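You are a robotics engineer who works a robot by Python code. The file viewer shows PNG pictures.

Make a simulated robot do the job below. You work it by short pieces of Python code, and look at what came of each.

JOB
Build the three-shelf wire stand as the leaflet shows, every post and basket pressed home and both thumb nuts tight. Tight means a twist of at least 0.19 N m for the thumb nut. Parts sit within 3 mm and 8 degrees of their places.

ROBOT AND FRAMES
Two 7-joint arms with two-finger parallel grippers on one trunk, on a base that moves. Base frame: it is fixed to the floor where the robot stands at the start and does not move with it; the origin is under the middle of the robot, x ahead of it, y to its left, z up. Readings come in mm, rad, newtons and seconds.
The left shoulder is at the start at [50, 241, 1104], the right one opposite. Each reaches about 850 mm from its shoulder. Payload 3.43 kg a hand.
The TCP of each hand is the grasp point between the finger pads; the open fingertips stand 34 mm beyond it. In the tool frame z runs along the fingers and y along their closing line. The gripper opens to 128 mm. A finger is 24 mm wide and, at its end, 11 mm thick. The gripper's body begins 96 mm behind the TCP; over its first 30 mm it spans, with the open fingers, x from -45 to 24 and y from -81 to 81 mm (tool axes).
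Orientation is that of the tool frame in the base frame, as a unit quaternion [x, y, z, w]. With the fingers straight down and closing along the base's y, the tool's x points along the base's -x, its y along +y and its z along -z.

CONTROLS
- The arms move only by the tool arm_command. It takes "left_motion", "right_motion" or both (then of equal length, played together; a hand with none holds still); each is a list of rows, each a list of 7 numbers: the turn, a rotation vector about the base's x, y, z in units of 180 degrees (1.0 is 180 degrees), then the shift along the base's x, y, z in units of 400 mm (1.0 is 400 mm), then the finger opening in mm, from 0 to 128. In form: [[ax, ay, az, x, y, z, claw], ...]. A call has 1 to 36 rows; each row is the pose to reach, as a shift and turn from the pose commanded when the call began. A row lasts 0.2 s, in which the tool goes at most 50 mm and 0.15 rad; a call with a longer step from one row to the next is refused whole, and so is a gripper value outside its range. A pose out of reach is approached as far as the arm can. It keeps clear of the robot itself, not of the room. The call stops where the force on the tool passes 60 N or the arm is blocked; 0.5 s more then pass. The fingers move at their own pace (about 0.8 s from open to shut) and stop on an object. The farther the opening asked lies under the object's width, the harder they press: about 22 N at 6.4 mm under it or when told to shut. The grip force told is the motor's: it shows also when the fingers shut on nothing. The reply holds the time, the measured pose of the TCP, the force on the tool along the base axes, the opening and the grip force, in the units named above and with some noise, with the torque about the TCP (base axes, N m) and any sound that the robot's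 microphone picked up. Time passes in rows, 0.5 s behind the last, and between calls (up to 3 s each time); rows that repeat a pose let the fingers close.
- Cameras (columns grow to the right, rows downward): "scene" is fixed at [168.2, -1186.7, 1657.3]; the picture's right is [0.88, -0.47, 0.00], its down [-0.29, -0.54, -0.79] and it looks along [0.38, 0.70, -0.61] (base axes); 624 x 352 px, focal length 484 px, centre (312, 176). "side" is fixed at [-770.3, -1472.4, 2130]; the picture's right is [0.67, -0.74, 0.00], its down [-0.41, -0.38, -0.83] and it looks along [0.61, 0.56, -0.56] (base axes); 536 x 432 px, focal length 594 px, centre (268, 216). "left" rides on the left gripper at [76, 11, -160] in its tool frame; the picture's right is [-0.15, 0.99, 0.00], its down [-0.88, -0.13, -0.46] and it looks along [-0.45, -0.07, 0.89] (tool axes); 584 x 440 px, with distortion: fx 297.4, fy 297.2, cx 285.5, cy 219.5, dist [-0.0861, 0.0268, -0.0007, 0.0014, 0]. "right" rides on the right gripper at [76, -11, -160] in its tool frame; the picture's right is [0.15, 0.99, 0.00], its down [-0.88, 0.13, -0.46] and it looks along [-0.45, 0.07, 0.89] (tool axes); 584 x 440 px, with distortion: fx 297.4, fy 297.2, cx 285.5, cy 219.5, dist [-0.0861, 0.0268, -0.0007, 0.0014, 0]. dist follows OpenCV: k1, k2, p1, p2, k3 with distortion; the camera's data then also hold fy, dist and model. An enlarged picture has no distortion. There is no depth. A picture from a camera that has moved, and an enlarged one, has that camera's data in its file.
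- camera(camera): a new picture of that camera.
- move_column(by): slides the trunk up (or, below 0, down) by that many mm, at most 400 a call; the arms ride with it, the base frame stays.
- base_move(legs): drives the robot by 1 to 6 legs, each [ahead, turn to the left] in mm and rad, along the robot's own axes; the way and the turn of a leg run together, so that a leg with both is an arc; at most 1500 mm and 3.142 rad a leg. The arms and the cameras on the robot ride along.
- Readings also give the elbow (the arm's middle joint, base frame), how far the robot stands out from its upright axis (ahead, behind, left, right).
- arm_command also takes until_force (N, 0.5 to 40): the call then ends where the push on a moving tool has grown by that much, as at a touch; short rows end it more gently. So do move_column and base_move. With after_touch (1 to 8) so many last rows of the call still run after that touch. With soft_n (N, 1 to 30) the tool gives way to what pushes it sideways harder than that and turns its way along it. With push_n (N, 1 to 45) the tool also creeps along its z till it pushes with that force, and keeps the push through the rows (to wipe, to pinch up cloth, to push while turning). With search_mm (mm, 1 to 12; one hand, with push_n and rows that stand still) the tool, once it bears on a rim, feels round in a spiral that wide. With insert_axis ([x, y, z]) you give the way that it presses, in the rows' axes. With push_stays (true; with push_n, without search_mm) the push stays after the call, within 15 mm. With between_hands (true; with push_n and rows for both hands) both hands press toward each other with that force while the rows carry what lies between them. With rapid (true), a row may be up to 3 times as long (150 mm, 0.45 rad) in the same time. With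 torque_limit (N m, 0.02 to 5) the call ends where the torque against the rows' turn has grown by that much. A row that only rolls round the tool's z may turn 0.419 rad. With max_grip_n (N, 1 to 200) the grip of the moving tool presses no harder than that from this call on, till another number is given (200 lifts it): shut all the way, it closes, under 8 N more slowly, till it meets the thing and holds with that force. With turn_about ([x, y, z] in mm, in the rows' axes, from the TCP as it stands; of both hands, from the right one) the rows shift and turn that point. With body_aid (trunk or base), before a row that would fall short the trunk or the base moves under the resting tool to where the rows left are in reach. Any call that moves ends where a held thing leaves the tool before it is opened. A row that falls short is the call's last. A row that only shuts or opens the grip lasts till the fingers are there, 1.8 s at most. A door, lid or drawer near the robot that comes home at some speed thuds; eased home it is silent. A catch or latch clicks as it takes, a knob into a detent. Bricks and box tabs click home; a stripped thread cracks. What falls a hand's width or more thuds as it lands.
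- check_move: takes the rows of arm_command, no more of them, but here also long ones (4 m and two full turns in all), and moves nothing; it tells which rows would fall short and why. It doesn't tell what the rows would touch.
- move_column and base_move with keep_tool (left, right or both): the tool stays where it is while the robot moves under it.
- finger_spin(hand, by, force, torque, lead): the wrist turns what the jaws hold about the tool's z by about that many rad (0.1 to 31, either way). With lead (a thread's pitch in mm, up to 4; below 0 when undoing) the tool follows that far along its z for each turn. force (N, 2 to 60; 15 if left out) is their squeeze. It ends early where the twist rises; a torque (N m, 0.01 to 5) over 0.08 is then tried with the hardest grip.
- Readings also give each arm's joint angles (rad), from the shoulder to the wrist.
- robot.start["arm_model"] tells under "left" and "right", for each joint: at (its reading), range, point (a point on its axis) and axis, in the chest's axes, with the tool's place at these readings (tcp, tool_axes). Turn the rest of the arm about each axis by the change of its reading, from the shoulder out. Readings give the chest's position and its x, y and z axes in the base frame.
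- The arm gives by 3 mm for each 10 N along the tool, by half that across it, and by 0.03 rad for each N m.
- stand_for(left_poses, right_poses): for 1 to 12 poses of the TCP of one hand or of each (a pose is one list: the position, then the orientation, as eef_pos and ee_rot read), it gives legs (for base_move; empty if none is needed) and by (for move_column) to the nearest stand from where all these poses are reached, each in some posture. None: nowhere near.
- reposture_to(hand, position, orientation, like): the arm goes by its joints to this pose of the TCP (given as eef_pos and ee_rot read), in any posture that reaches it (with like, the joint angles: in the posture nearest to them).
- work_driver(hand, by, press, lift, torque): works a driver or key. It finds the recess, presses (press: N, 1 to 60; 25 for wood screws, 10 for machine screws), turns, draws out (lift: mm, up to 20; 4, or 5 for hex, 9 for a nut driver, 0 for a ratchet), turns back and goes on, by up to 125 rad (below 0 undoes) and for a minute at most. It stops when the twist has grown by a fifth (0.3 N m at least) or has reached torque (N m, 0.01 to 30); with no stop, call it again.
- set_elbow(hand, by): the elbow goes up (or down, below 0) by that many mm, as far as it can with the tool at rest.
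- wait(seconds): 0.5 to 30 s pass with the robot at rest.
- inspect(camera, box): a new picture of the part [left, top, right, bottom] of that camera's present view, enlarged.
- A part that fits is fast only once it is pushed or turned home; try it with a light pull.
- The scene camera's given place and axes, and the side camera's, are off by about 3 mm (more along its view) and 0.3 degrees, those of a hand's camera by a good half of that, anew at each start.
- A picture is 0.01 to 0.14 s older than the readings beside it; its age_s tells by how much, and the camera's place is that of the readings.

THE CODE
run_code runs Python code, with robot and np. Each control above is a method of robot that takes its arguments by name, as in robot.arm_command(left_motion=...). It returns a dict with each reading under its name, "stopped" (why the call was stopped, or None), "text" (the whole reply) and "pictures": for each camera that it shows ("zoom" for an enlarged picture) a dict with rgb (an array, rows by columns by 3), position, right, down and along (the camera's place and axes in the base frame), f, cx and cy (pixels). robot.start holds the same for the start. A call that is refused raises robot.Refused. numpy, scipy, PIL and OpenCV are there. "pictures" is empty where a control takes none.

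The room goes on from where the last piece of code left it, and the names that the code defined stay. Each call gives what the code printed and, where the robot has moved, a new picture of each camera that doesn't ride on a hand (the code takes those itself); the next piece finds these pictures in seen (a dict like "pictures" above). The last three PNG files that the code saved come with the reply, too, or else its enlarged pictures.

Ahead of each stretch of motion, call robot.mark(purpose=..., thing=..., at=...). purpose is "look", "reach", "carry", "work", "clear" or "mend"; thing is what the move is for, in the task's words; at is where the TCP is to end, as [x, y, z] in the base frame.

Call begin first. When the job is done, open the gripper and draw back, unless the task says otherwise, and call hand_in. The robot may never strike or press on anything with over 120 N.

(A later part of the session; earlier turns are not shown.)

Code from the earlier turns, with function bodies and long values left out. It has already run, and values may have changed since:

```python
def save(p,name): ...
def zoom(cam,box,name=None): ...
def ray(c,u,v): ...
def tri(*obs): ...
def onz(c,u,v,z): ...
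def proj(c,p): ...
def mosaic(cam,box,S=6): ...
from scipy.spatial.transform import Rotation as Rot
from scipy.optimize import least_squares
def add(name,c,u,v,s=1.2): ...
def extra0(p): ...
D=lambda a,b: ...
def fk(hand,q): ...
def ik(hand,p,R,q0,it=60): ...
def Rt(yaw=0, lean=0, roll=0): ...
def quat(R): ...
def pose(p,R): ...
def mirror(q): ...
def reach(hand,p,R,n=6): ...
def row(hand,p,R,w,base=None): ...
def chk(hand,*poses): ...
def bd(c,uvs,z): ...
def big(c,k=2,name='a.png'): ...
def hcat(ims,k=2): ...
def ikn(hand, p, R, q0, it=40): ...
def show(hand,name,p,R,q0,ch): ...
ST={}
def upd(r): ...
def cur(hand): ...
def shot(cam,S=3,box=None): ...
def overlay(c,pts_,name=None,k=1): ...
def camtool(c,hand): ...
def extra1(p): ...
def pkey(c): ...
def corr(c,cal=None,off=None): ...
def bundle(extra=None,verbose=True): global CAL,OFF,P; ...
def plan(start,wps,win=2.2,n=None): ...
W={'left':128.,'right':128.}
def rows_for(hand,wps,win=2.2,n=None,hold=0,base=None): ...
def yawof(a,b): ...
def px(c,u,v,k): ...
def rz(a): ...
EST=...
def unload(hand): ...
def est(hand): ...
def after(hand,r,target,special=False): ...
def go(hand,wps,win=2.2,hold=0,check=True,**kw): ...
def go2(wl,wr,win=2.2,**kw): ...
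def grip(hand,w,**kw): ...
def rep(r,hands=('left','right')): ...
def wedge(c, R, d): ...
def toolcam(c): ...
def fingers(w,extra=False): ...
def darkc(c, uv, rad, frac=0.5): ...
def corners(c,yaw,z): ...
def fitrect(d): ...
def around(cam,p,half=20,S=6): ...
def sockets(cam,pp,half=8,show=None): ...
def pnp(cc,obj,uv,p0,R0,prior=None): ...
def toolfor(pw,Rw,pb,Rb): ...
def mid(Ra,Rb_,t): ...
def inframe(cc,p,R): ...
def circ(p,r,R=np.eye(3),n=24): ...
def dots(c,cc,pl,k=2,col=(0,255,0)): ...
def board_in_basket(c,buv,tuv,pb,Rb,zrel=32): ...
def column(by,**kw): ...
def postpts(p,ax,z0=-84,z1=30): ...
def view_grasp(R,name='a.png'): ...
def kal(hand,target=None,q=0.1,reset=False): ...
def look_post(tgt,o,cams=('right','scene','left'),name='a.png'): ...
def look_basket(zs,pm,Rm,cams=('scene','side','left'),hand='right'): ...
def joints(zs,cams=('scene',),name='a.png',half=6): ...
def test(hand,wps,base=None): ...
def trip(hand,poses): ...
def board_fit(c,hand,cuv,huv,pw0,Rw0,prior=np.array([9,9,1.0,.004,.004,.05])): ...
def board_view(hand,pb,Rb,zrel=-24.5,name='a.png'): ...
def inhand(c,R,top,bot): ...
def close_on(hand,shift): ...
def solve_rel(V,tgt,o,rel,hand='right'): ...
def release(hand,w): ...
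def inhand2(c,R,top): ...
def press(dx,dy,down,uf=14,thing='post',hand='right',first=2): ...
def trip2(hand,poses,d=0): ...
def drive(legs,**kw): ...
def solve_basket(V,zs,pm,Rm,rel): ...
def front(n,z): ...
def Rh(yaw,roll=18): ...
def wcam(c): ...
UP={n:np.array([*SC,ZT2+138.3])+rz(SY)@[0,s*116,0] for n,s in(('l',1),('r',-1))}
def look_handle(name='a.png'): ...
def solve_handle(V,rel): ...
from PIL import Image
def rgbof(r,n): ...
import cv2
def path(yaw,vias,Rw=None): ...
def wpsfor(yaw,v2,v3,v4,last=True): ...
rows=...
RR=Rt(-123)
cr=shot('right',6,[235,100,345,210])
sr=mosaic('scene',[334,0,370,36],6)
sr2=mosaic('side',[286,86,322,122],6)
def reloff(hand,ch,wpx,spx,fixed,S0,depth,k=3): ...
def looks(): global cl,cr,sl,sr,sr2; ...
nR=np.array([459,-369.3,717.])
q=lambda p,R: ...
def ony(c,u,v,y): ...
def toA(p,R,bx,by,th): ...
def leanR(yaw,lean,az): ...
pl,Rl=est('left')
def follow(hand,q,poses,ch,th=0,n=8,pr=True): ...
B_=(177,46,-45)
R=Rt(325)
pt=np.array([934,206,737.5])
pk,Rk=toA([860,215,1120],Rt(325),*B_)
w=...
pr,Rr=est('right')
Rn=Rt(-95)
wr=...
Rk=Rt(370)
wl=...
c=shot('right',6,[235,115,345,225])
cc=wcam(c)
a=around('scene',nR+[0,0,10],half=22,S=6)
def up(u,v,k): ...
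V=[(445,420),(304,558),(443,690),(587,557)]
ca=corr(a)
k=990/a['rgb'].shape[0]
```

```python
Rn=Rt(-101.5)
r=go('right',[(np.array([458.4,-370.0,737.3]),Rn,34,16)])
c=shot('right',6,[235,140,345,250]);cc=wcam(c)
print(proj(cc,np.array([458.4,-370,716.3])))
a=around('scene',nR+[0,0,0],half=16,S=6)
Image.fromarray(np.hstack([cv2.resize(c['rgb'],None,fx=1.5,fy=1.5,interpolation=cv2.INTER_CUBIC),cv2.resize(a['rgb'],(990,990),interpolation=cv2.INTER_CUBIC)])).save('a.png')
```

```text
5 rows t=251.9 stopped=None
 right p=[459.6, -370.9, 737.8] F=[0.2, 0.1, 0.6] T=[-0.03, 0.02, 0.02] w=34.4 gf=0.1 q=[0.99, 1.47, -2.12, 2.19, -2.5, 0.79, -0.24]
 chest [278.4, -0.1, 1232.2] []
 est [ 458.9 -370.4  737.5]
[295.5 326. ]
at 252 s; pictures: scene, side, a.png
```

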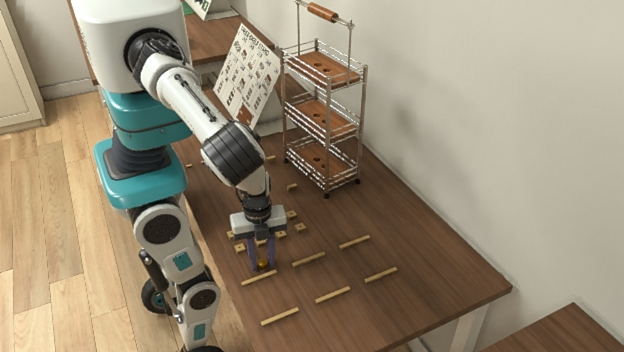

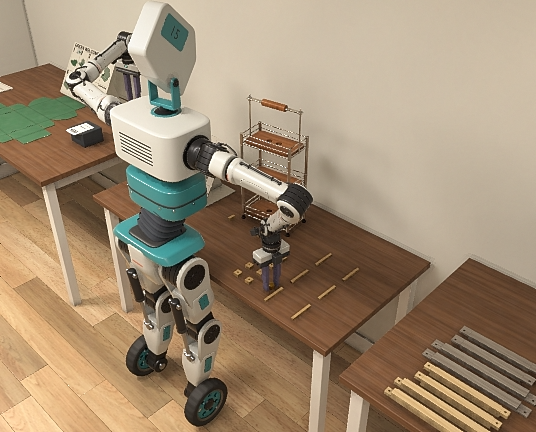

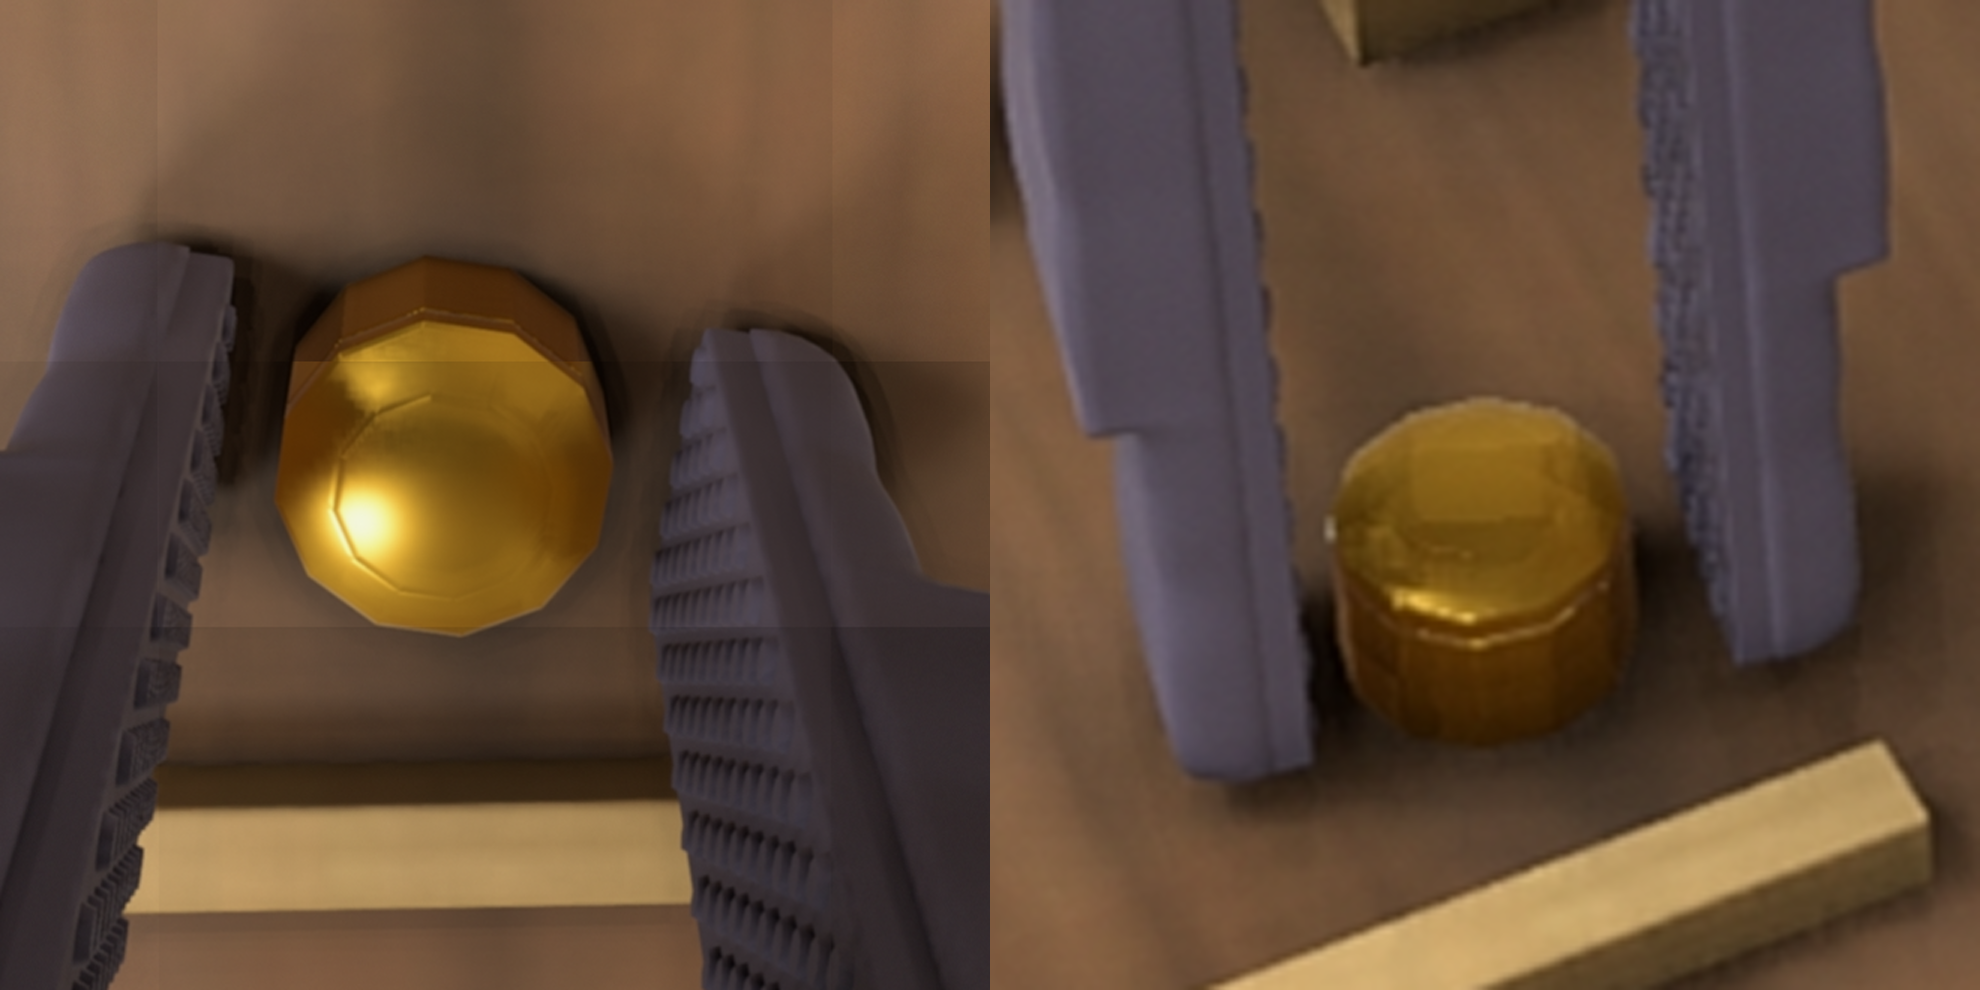

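```python
V=[(425,322),(277,497),(462,637),(613,463)]
p,R=est('right')
Q=np.array([onz(cc,*up(u,v,1.5),716.3) for u,v in V]);m=Q.mean(0)
print(m,np.linalg.norm(Q-m,axis=1),R.T@(m-p))
sh=m-p;sh[2]=0
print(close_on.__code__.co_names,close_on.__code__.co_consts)
```

```text
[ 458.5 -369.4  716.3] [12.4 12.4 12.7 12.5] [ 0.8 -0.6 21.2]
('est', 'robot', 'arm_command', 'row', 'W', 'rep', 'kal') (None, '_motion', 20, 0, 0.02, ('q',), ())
at 252 s; pictures: none, as the robot has not moved
```

```python
s=(sh/400).tolist()
r=robot.arm_command(right_motion=[[0,0,0]+s+[30],[0,0,0]+s+[0]])
W['right']=0.;rep(r,('right',));kal('right',target=p+sh,q=0.02)
print(est('right')[0])
c=shot('right',6,[235,140,345,250]);cc=wcam(c);cN=c
a=around('scene',nR+[0,0,0],half=16,S=6)
Image.fromarray(np.hstack([cv2.resize(c['rgb'],None,fx=1.5,fy=1.5,interpolation=cv2.INTER_CUBIC),cv2.resize(a['rgb'],(990,990),interpolation=cv2.INTER_CUBIC)])).save('a.png')
```

```text
t=253.1 stopped=None
 right p=[457.4, -369.2, 738.2] F=[-0.2, 0.9, 0.0] T=[-0.02, 0.02, -0.03] w=23.7 gf=22.5 q=[0.98, 1.47, -2.12, 2.19, -2.5, 0.79, -0.23]
 chest [278.4, -0.1, 1232.2] []
Traceback (most recent call last):
  File "code132", line 4, in <module>
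    W['right']=0.;rep(r,('right',));kal('right',target=p+sh,q=0.02)
                                    ~~~^^^^^^^^^^^^^^^^^^^^^^^^^^^^
  File "code51", line 7, in kal
    _kal(hand,target,q,reset)
    ~~~~^^^^^^^^^^^^^^^^^^^^^
  File "code27", line 18, in kal
    e[1]=Rot.from_rotvec(Kr*Rot.from_matrix(R@e[1].T).as_rotvec()).as_matrix()@e[1];e[3]*=(1-Kr)
                                            ~^~~~~~~
ValueError: matmul: Input operand 1 does not have enough dimensions (has 0, gufunc core with signature (n?,k),(k,m?)->(n?,m?) requires 1)
at 253 s; pictures: scene, side
```

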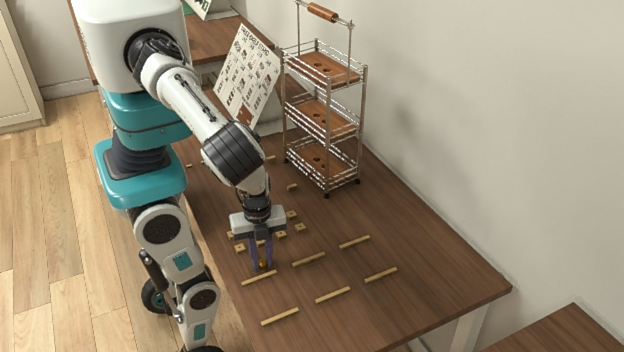

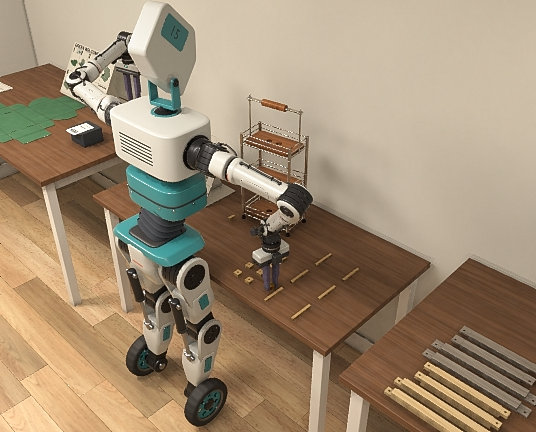

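```python
print(EST)
EST['right'][0]=p+sh;EST['right'][1]=R.copy()
kal('right',target=(p+sh,R),q=0.02)
print(est('right'))
c=shot('right',6,[235,140,345,250]);cc=wcam(c);cN=c
a=around('scene',nR+[0,0,0],half=16,S=6)
Image.fromarray(np.hstack([cv2.resize(c['rgb'],None,fx=1.5,fy=1.5,interpolation=cv2.INTER_CUBIC),cv2.resize(a['rgb'],(990,990),interpolation=cv2.INTER_CUBIC)])).save('a.png')
```

```text
{'right': [array([458.2, 205.2, 544.1]), np.float64(-369.436945452062), np.float64(0.1529951165760829), np.float64(2.464159117841402e-06)], 'left': [array([ 643.5,  604. , 1120. ]), array([[-1. , -0.2, -0. ],
       [-0.2,  1. ,  0. ],
       [ 0. ,  0. , -1. ]]), np.float64(0.24210584175464883), np.float64(2.7128459818083103e-06)]}
(array([ 458.2, -369.4,  737.7]), array([[ 0.2,  1. ,  0. ],
       [ 1. , -0.2, -0. ],
       [-0. ,  0. , -1. ]]))
at 253 s; pictures: a.png
```

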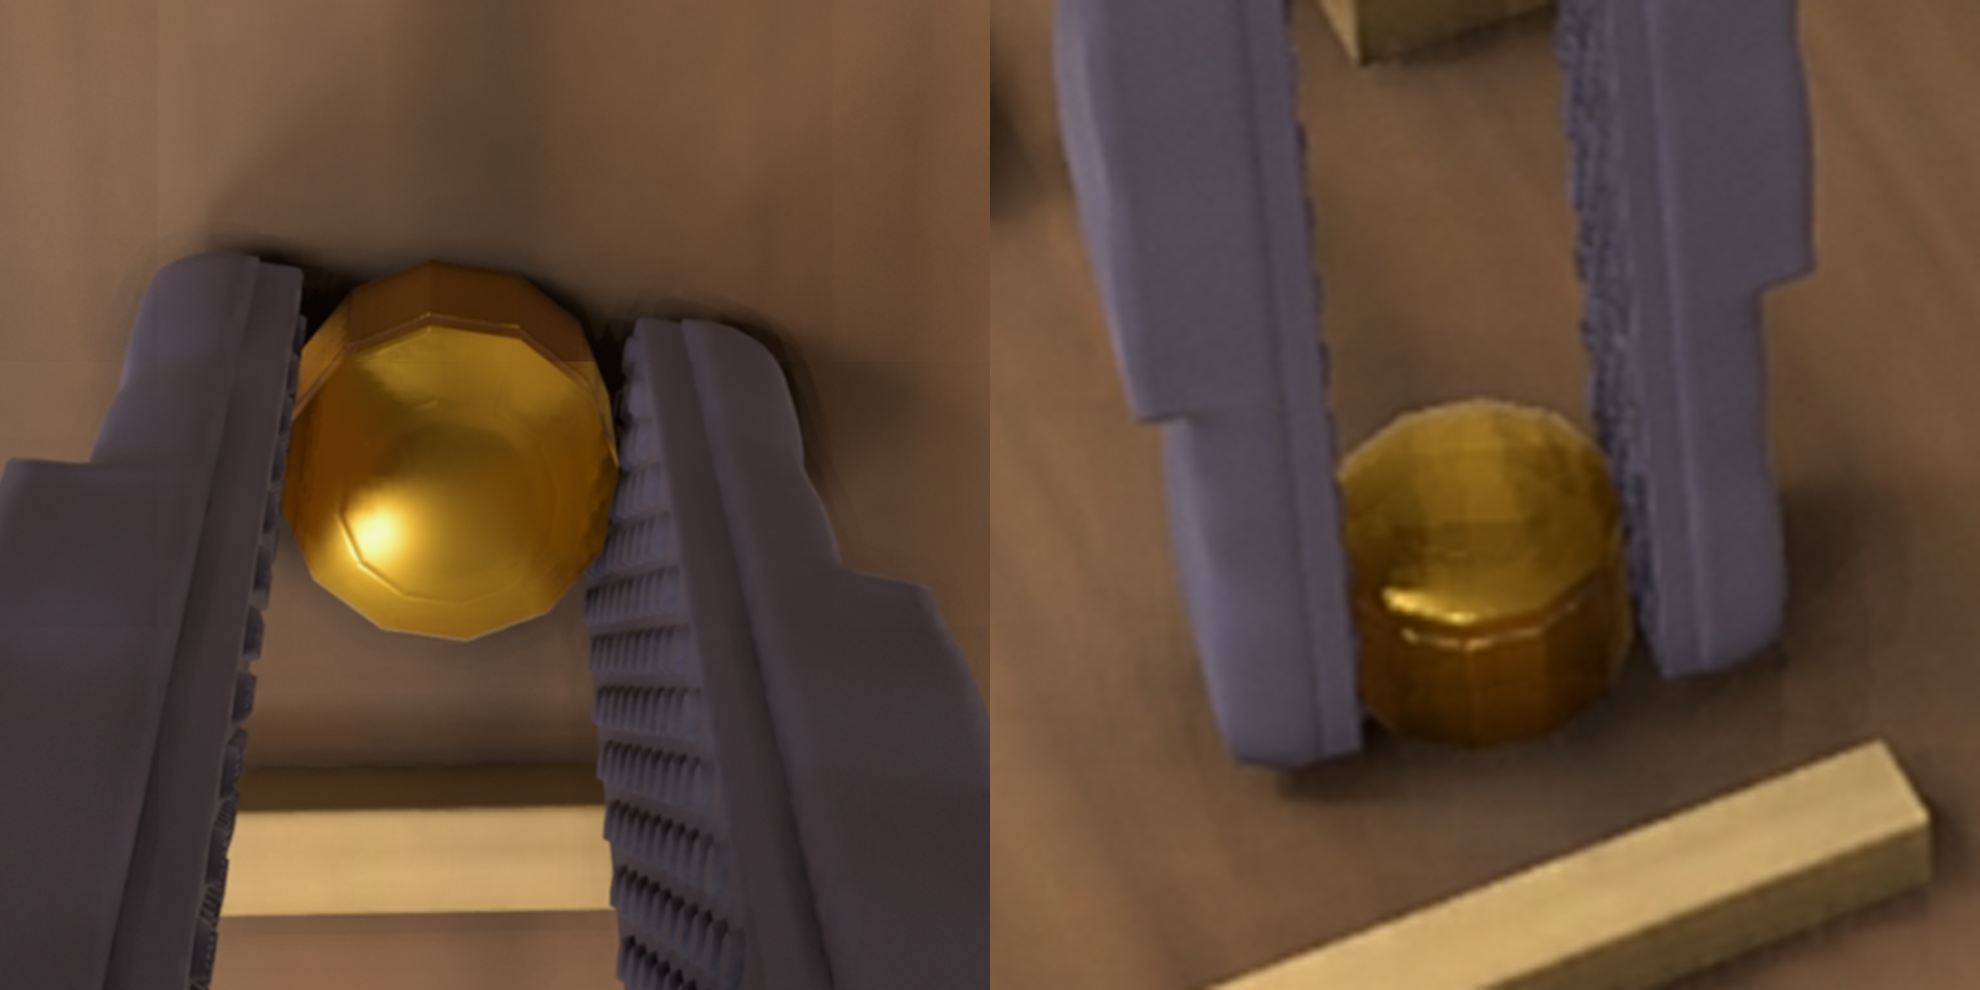

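```python
p,R=est('right')
SR=np.array([803.9,-200.3,1238.6])
hov=np.array([SR[0]-4.6,SR[1]-7.1,1293.])
robot.mark(purpose='carry',thing='thumb nut',at=[803.9,-200.3,1272])
wr=[(p+[0,0,35],R,0,25),(np.array([480,-372,860.]),R,0,49),(np.array([570,-365,1070.]),mid(R,RR,0.4),0,49),(np.array([700,-300,1270.]),mid(R,RR,0.9),0,49),(np.array([770,-240,1296.]),RR,0,45),(hov,RR,0,25)]
r=go('right',wr)
def looksN():
    global cr,sr,sr2
    cr=shot('right',6,[245,145,325,225])
    sr=mosaic('scene',[337,0,367,30],6)
    sr2=mosaic('side',[286,89,316,119],6)
    top=cv2.resize(cr['rgb'],None,fx=2,fy=2,interpolation=cv2.INTER_CUBIC)
    bot=np.vstack([cv2.resize(x['rgb'],None,fx=3,fy=3,interpolation=cv2.INTER_CUBIC) for x in (sr,sr2)])
    o=np.zeros((1080,1500,3),np.uint8)
    o[:top.shape[0],:960]=top;o[:bot.shape[0],960:]=bot
    Image.fromarray(o).save('a.png')
looksN()
```

```text
20 rows t=257.6 stopped=None
 right p=[800.1, -207.4, 1292.4] F=[0.1, -0.7, -0.1] T=[0.01, 0.0, -0.04] w=23.7 gf=21.6 q=[2.29, 0.4, -1.92, 0.99, -0.99, 1.9, -0.42]
 chest [279.4, 0.5, 1233.0] []
 est [ 799.7 -207.4 1292.7]
at 258 s; pictures: scene, side, a.png
```

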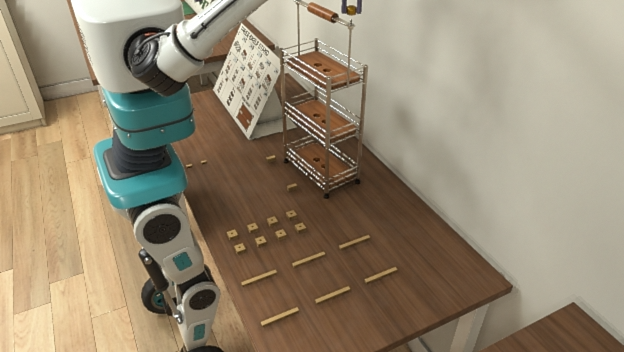

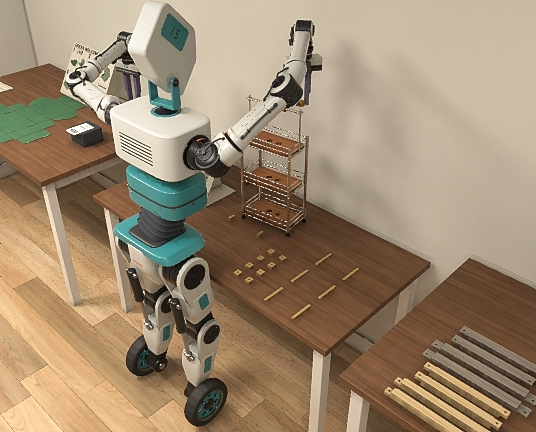

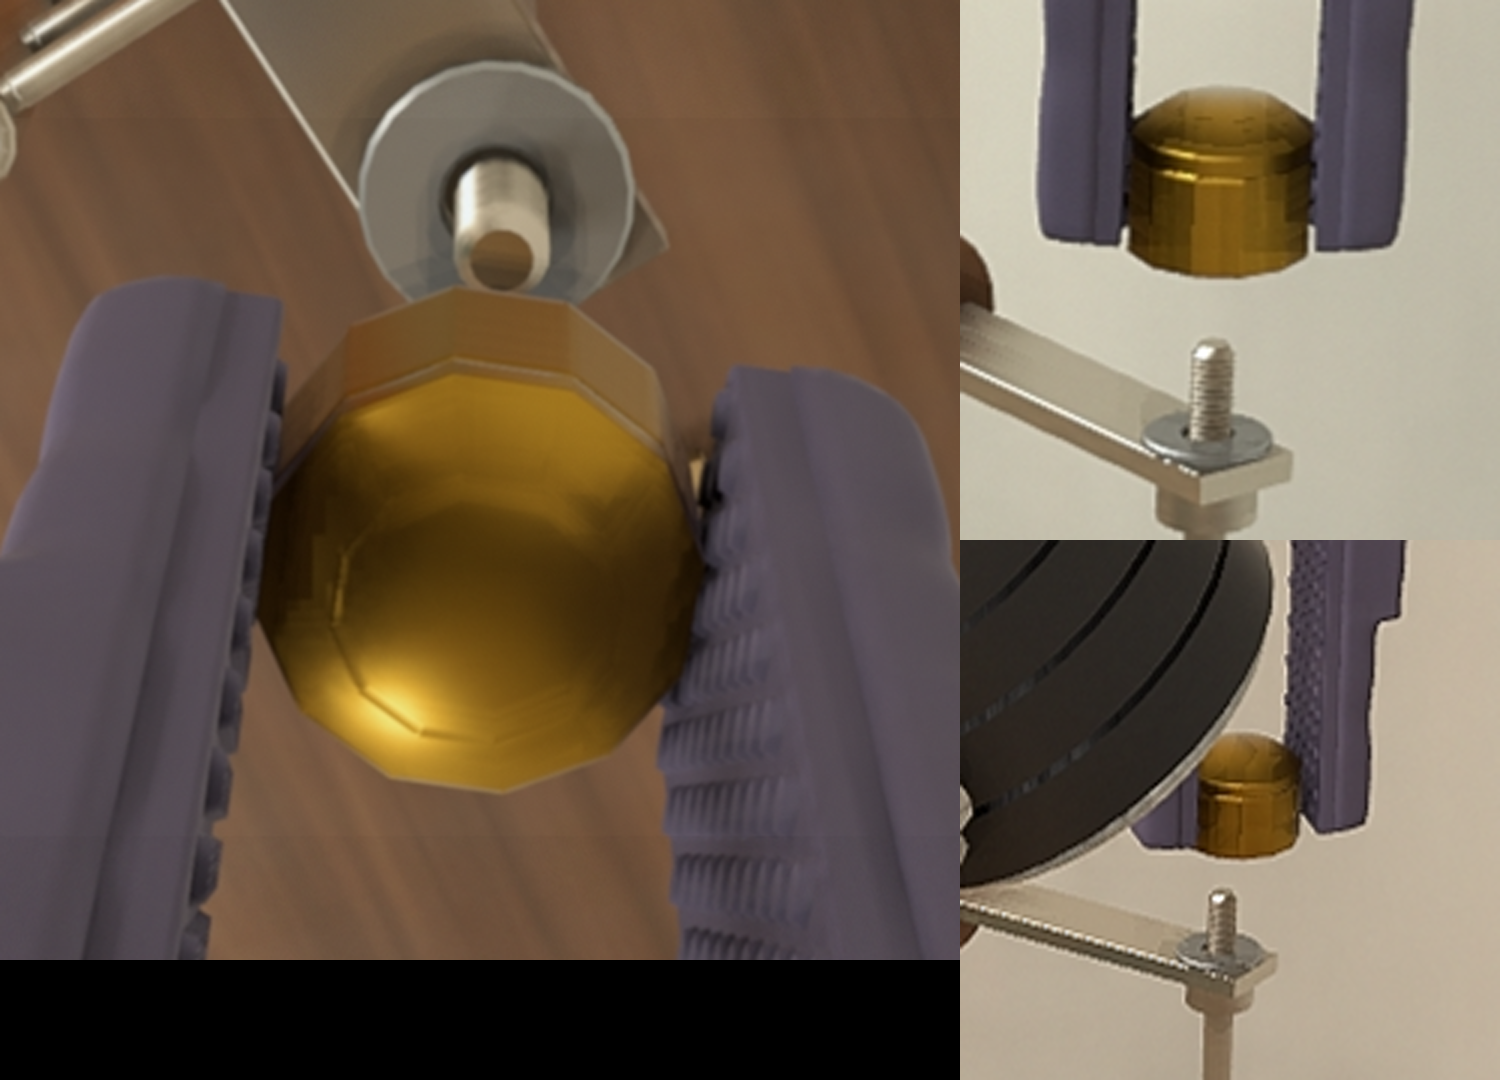

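```python
cc=wcam(cr);p,R=est('right')
Q=np.array([onz(cc,*up(u,v,2),p[2]-21.3) for u,v in [(455,373),(502,793),(571,386),(391,777)]]);m=Q.mean(0)
print('nut top in tool',R.T@(m-p),np.linalg.norm(Q-m,axis=1))
for dep in [35,37,39]:
    Qb=np.array([onz(cc,*up(u,v,2),p[2]-dep) for u,v in [(454,290),(568,300)]]);print(dep,(Qb-Q[[0,2]]).round(2))
nb=m+R[:,2]*15.7
dN=reloff('right',cr,proj(cc,nb),up(501,260,2),[(sr,(257.5,248),(254,342)),(sr2,(288,296),(261.5,352))],UP['r'],37)
```

```text
nut top in tool [ 0.6 -0.2 21.3] [12.5 12.6 12.7 12.6]
35 [[ -0.    0.3 -13.7]
 [  0.3   0.3 -13.7]]
37 [[ -0.3  -0.2 -15.7]
 [  0.1  -0.3 -15.7]]
39 [[ -0.6  -0.8 -17.7]
 [ -0.2  -0.9 -17.7]]
right d [-4.8 -8.1 16. ] res [-0.3 -0.4  0.6  0.  -1.4  0.1] held in tool [ 0.6 -0.2 37. ] stud [ 804.7 -198.8 1239.7]
at 258 s; pictures: none, as the robot has not moved
```

```python
p,R=est('right')
t1=p-dN+[0,0,2.5]
r=go('right',[(p+[-dN[0]*0.8,-dN[1]*0.8,-7],RR,0,8),(t1,RR,0,5)],win=1.5)
looksN()
```

```text
5 rows t=259.0 stopped=None
 right p=[804.4, -199.0, 1278.1] F=[-0.4, 0.5, -0.8] T=[0.01, 0.02, 0.02] w=23.7 gf=21.7 q=[2.27, 0.39, -1.92, 1.0, -1.0, 1.87, -0.41]
 chest [279.3, 0.5, 1233.0] []
 est [ 804.4 -199.2 1278.8]
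at 259 s; pictures: scene, side, a.png
```

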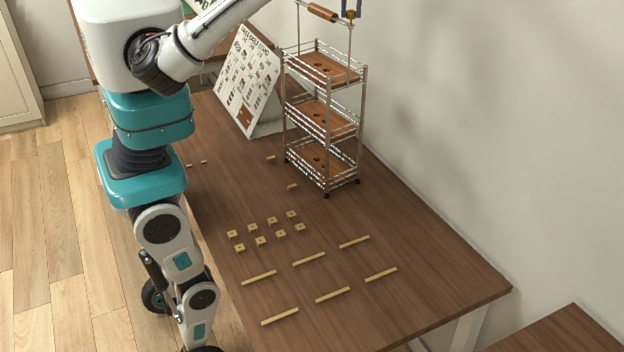

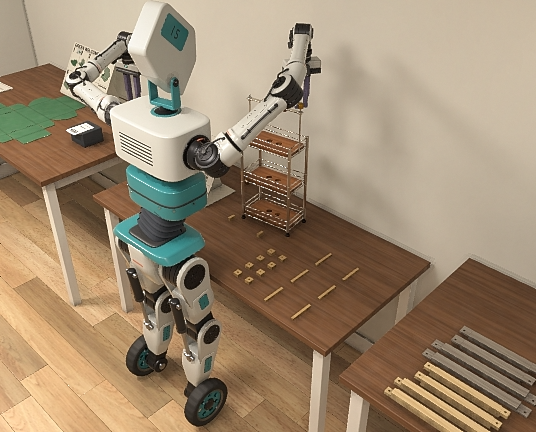

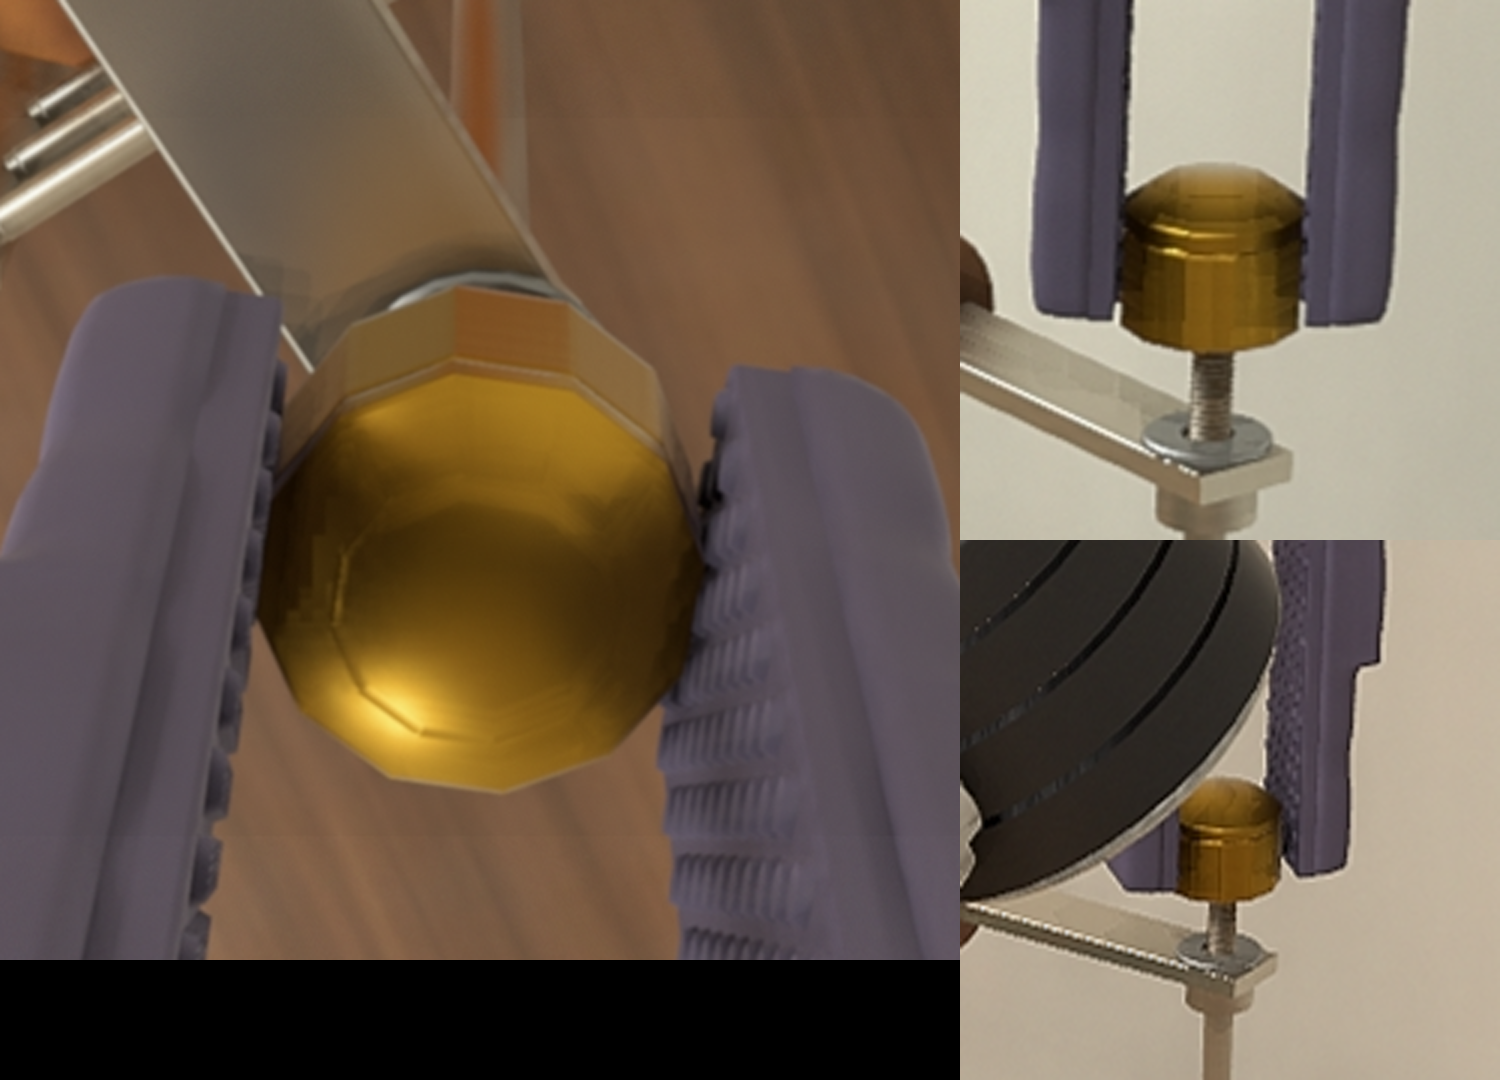

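```python
p1,R1=est('right');cc1=wcam(cr)
# earlier picture (cc, pose p): washer rim and stud tip; present picture: washer rim
zt0=p[2]-37-dN[2]
e0=onz(cc,*up(497,61,2),zt0-13.6);s0=onz(cc,*up(501,260,2),zt0)
for dz in [13.2,13.7,14.2]:
    e1=onz(cc1,*up(492,271,2),p1[2]-37-(dN[2]-dz)-13.6)
    s1_=e1+(s0-e0)
    print(dz,'rim-tip',(R.T@(e0-s0)).round(2),'stud in tool',(R1.T@(s1_-p1)).round(2))
```

```text
13.2 rim-tip [ 8.9 -1.6 13.6] stud in tool [-0.2  0.9 39.8]
13.7 rim-tip [ 8.9 -1.6 13.6] stud in tool [-0.   0.9 39.3]
14.2 rim-tip [ 8.9 -1.6 13.6] stud in tool [ 0.1  0.9 38.8]
at 259 s; pictures: none, as the robot has not moved
```

```python
p,R=est('right')
q1=p+[0.2,-0.8,-1.0]
robot.mark(purpose='carry',thing='thumb nut',at=(q1+[0,0,-8]).tolist())
r=go('right',[(q1,RR,0,1.2),(q1+[0,0,-13],RR,0,1.3)],win=1.0,until_force=4)
print(r['text'][:900])
looksN()
```

```text
13 rows t=262.1 stopped=stopped in row 13 (right hand): the force on the tool changed by as much as was asked; the commanded pose now lies on the row's line, as far along as the tool got
 right p=[804.2, -200.5, 1269.0] F=[-0.2, -0.4, -0.5] T=[0.01, 0.01, -0.02] w=23.7 gf=22.0 q=[2.26, 0.41, -1.92, 1.04, -1.01, 1.84, -0.4]
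 chest [279.5, 0.5, 1233.0] ["stopped in row 13 (right hand): the force on the tool changed by as much as was asked; the commanded pose now lies on the row's line, as far along as the tool got"]
 est [ 804.2 -200.5 1269. ]
time: 262.1
left_eef_pos: [644.0, 604.0, 1120.0]
left_ee_rot: [-0.087, 0.996, 0.001, 0.0]
left_wrist_force: [0.1, 0.3, 0.0]
left_torque: [-0.01, 0.04, 0.01]
left_gripper_width: 37.7
left_gripper_force: 0.0
left_joint angles: [2.531, 1.484, -2.211, 1.382, 1.581, -1.895, 0.051]
left_elbow: [363.5, 549.3, 1259.4]
right_eef_pos: [804.2, -200.5, 1269.0]
right_ee_rot: [0.878, 0.479, 0.0, 0.001]
right_wrist_force: [-0.2, -0.4, -0.5]
right_torque: [0.01, 0.01, -0.02]
right_gripper_width: 23.7
right_gripper_force: 22.0
right_joint angles: [2.26, 0.41, -1.92, 1.042, -1.007, 1.845, -0.4]
right_elbow: [554.7, -348.6, 1412.3]
right joints allow a turn about the tool's z of: [3.491, -2.618]
trunk travel left (down, up): [-404.0, -3.0]
robot x, y, heading: [279.1, 3.3, 0.004]
stands out: [593.0, 280.0, 672.0, 419.0]
chest position: [279.5, 0.5, 1233.0]
chest axes: [[1.0, -0.0001, -0.0002], [0.0001, 1.0
at 262 s; pictures: scene, side, a.png
```

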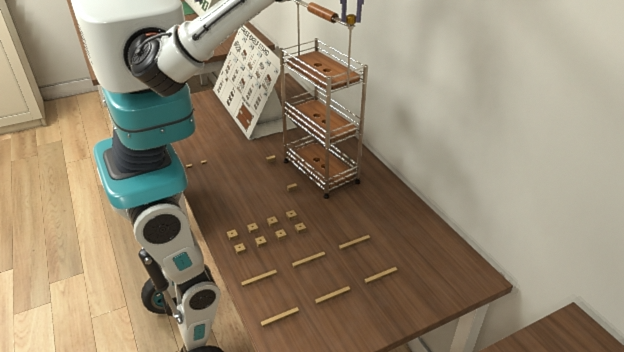

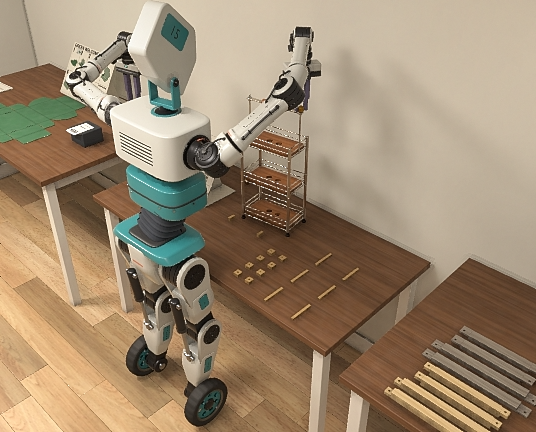

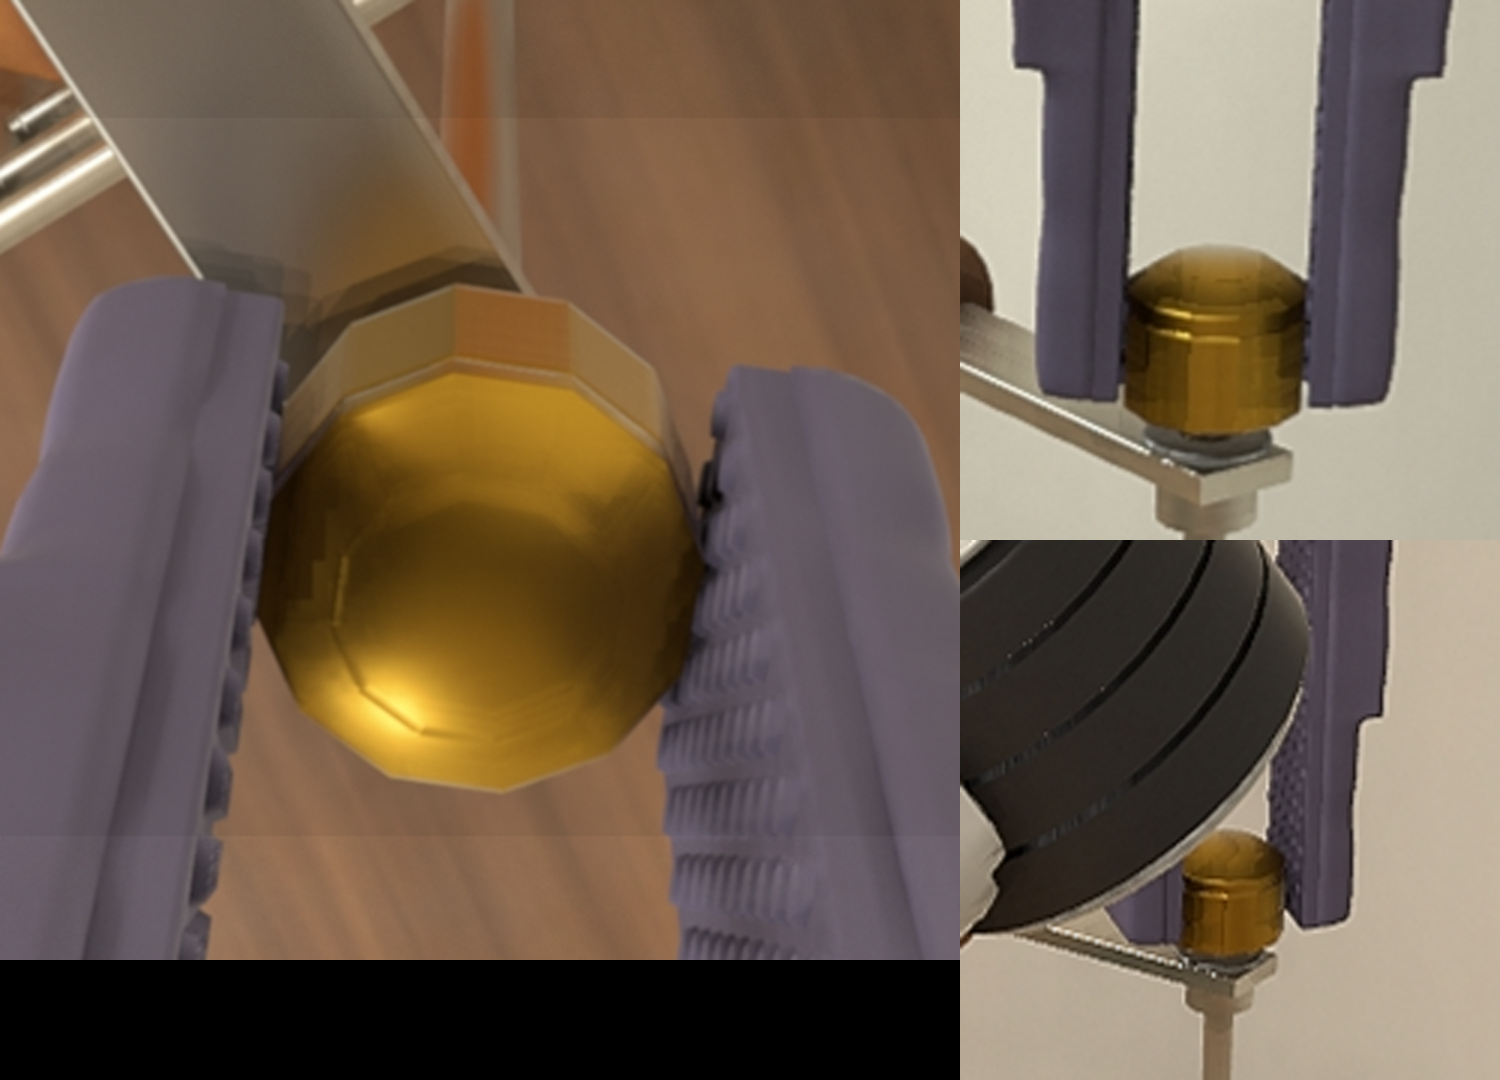

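```python
robot.mark(purpose='work',thing='thumb nut',at=[804.2,-200.5,1264])
r=robot.finger_spin(hand='right',by=31,force=15,torque=0.28,lead=1.0)
print(r['text'])
rep(r,('right',));kal('right',reset=True)
looksN()
```

```text
time: 304.0
left_eef_pos: [642.1, 603.8, 1131.7]
left_ee_rot: [-0.087, 0.996, 0.001, 0.0]
left_wrist_force: [-0.1, -0.3, -0.4]
left_mean force: [0.07, 0.13, 0.11]
left_torque: [-0.01, -0.03, 0.02]
left_gripper_width: 37.7
left_gripper_force: 0.0
left_joint angles: [2.536, 1.468, -2.197, 1.368, 1.587, -1.918, 0.047]
left_elbow: [364.0, 548.4, 1266.9]
right_eef_pos: [805.1, -201.5, 1281.0]
right_ee_rot: [0.88, 0.475, 0.0, -0.001]
right_wrist_force: [-0.1, -0.3, 0.9]
right_mean force: [-0.11, 0.2, 0.51]
right_torque: [0.0, 0.0, 0.02]
right_gripper_width: 0.0
right_gripper_force: 8.2
right_joint angles: [2.124, 0.41, -1.599, 0.979, -1.234, 2.007, -0.351]
right_elbow: [575.3, -345.6, 1387.0]
trunk travel left (down, up): [-404.0, -2.0]
robot x, y, heading: [279.1, 3.3, 0.004]
stands out: [594.0, 280.0, 672.0, 408.0]
chest position: [279.3, 0.6, 1232.7]
chest axes: [[1.0, -0.0001, 0.0], [0.0001, 1.0, 0.0], [0.0, 0.0, 1.0]]
fingers rolled: 9.425
strokes: 4
stopped: the grip shut on nothing
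t=304.0 stopped=the grip shut on nothing
 right p=[805.1, -201.5, 1281.0] F=[-0.1, -0.3, 0.9] T=[0.0, 0.0, 0.02] w=0.0 gf=8.2 q=[2.12, 0.41, -1.6, 0.98, -1.23, 2.01, -0.35]
 chest [279.3, 0.6, 1232.7] ['left_mean force: [0.07, 0.13, 0.11]', 'right_mean force: [-0.11, 0.2, 0.51]', 'fingers rolled: 9.425', 'strokes: 4', 'stopped: the grip shut on nothing']
at 304 s; pictures: scene, side, a.png
```

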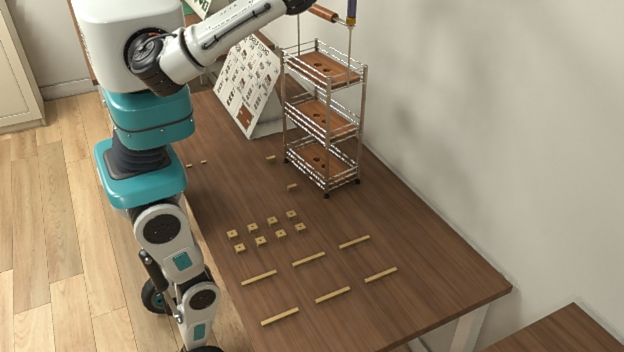

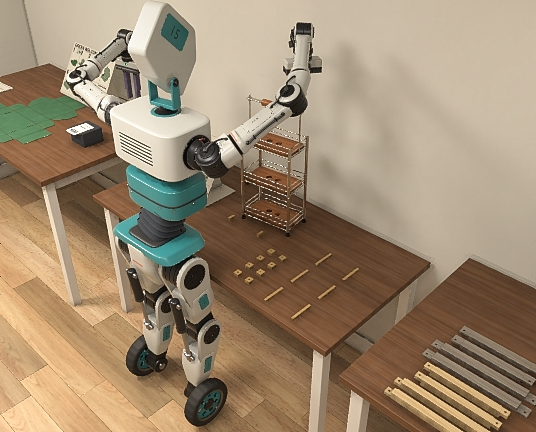

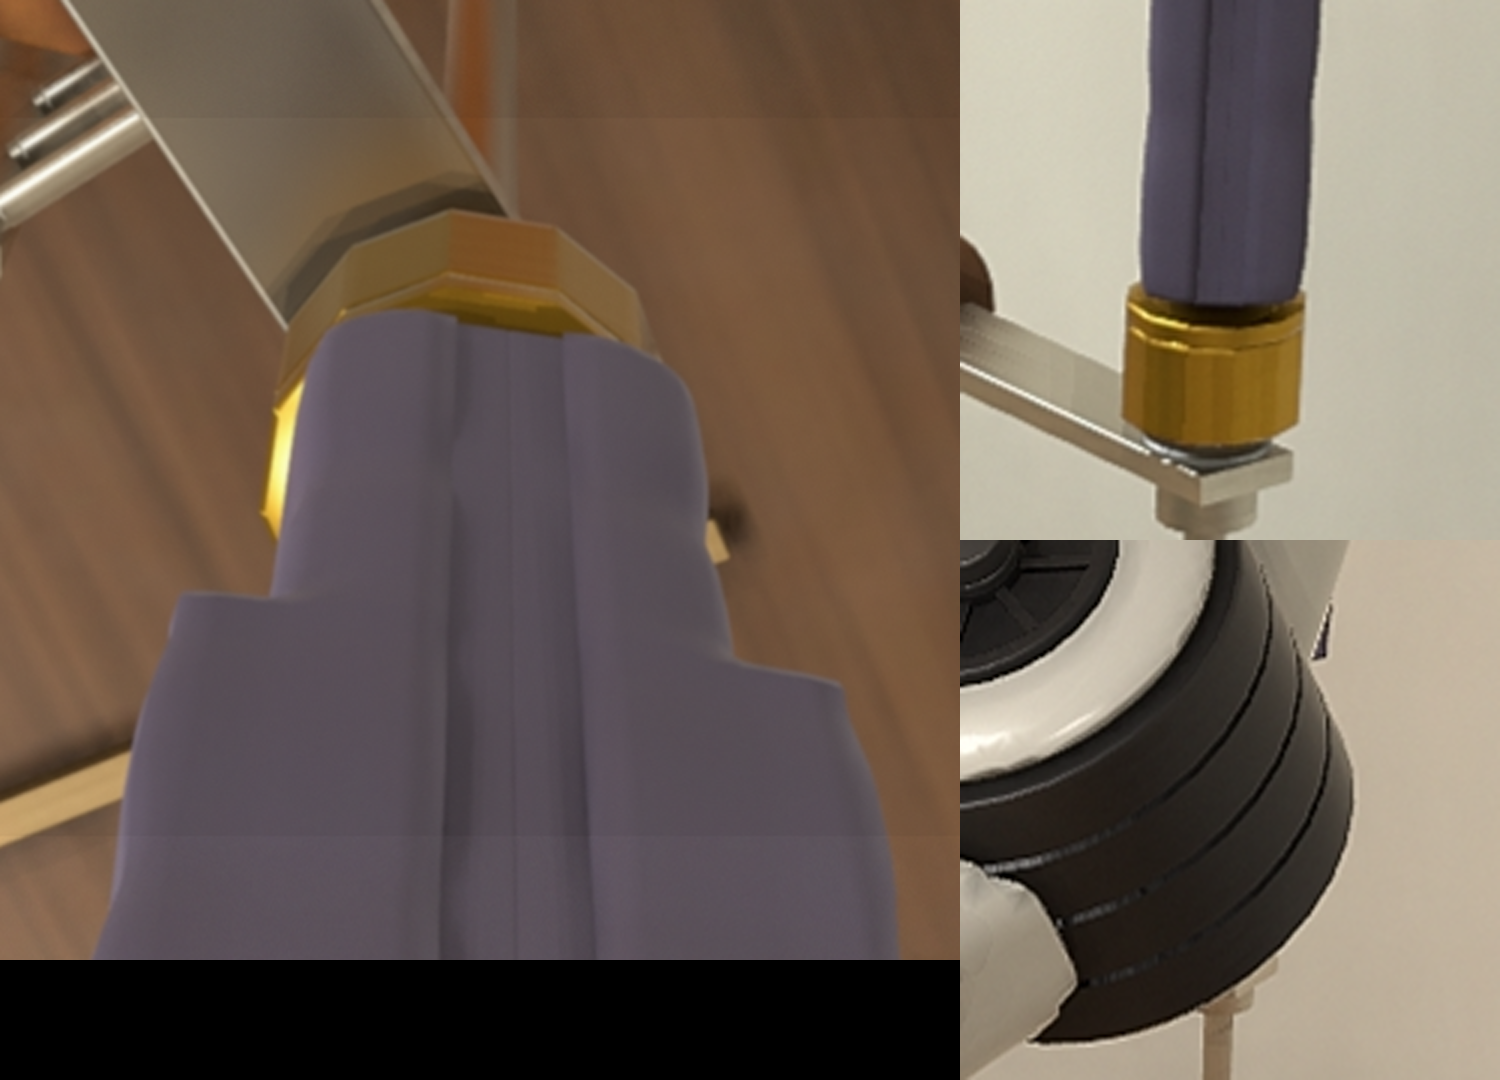

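```python
p,R=est('right');cc=wcam(cr);print(p,yawof(R) if 'yawof' in globals() else None, R[:,2].round(4))
Q=np.array([onz(cc,*up(u,v,2),p[2]-37.8) for u,v in [(447,288),(560,300),(263,515),(276,410)]])
s=least_squares(lambda c:np.linalg.norm(Q[:,:2]-c,axis=1)-12.55,p[:2]);print(s.x,s.fun,R.T@np.r_[s.x-p[:2],0])
print(np.degrees(np.arctan2(Q[:,1]-s.x[1],Q[:,0]-s.x[0])))
def spinrows(ang,shift,w,step=0.41,ease=True):
    n=int(np.ceil(abs(ang)/step));ts=np.arange(1,n+1)/n
    return [[0,0,float(-ang*t/np.pi)]+(np.array(shift)*t/400).tolist()+[w] for t in ts]
rows=[[0,0,0,0,0,0,34]]+spinrows(-2.094,[0,0,-16.3],34)
print(robot.check_move(right_motion=rows)['text'])
rows2=rows+[[0,0,a,0,0,-16.3/400,34] for a in np.linspace(0.6,-1.0,9)]
print(robot.check_move(right_motion=rows2)['text'])
```

```text
Traceback (most recent call last):
  File "code140", line 2, in <module>
    p,R=est('right');cc=wcam(cr);print(p,yawof(R) if 'yawof' in globals() else None, R[:,2].round(4))
                                         ~~~~~^^^
TypeError: yawof() missing 1 required positional argument: 'b'
at 304 s; pictures: none, as the robot has not moved
```

```python
def ywR(R): return np.degrees(np.arctan2(-R[1,0],-R[0,0]))
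p,R=est('right');cc=wcam(cr);print(p,ywR(R),[round(float(x),4) for x in R[:,2]])
Q=np.array([onz(cc,*up(u,v,2),p[2]-37.8) for u,v in [(447,288),(560,300),(263,515),(276,410)]])
s=least_squares(lambda c:np.linalg.norm(Q[:,:2]-c,axis=1)-12.55,p[:2]);print(s.x,s.fun,R.T@np.r_[s.x-p[:2],0])
print(np.degrees(np.arctan2(Q[:,1]-s.x[1],Q[:,0]-s.x[0])))
def spinrows(ang,shift,w,step=0.41,ease=True):
    n=int(np.ceil(abs(ang)/step));ts=np.arange(1,n+1)/n
    return [[0,0,float(-ang*t/np.pi)]+(np.array(shift)*t/400).tolist()+[w] for t in ts]
rows=[[0,0,0,0,0,0,34]]+spinrows(-2.094,[0,0,-16.3],34)
print(robot.check_move(right_motion=rows)['text'])
rows2=rows+[[0,0,a,0,0,-16.3/400,34] for a in np.linspace(0.6,-1.0,9)]
print(robot.check_move(right_motion=rows2)['text'])
```

```text
[ 805.1 -201.5 1280.9] -123.28211793065273 [-0.0009, 0.0018, -1.0]
[ 804.7 -201. ] [-0.1  0.1  0.1  0. ] [ 0.1 -0.6  0. ]
[ 71.9  41.5 162.9 132.2]
every row is in reach
every row is in reach
at 304 s; pictures: scene, side
```

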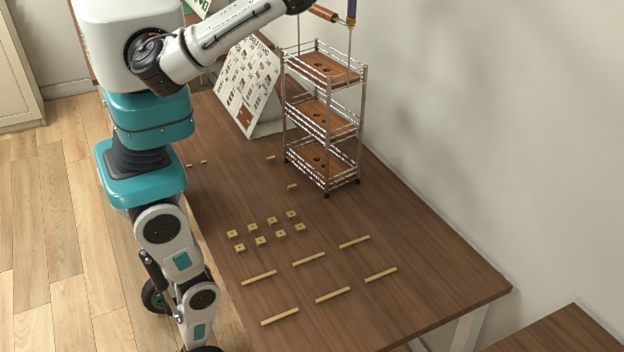

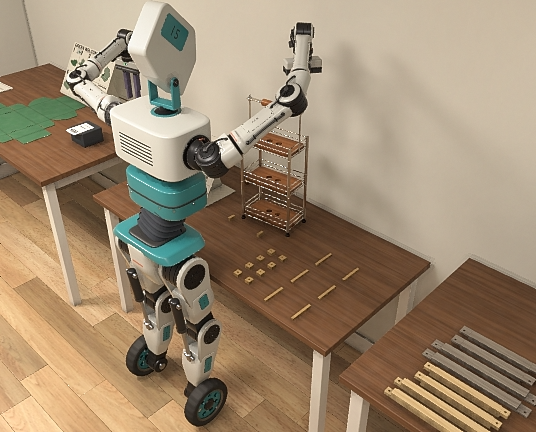

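```python
robot.mark(purpose='mend',thing='thumb nut',at=[804.7,-201.0,1264.6])
sh=np.array([-0.4,0.5,-16.3])
rows=[[0,0,0,0,0,0,34]]+spinrows(-2.094,sh,34)
try:
    r=robot.arm_command(right_motion=rows,max_grip_n=200)
except robot.Refused as e:
    print('refused',e);raise
W['right']=34.;rep(r,('right',))
Rn=Rot.from_euler('z',2.094).as_matrix()@R
kal('right',target=(p+sh,Rn),q=0.1)
print(est('right')[0],ywR(est('right')[1]),ST["right joints allow a turn about the tool's z of"])
looksN()
```

```text
refused row 2 steps farther than a row can; nothing moved
Traceback (most recent call last):
  File "code142", line 6, in <module>
    r=robot.arm_command(right_motion=rows,max_grip_n=200)
Refused: row 2 steps farther than a row can; nothing moved
at 304 s; pictures: scene, side
```

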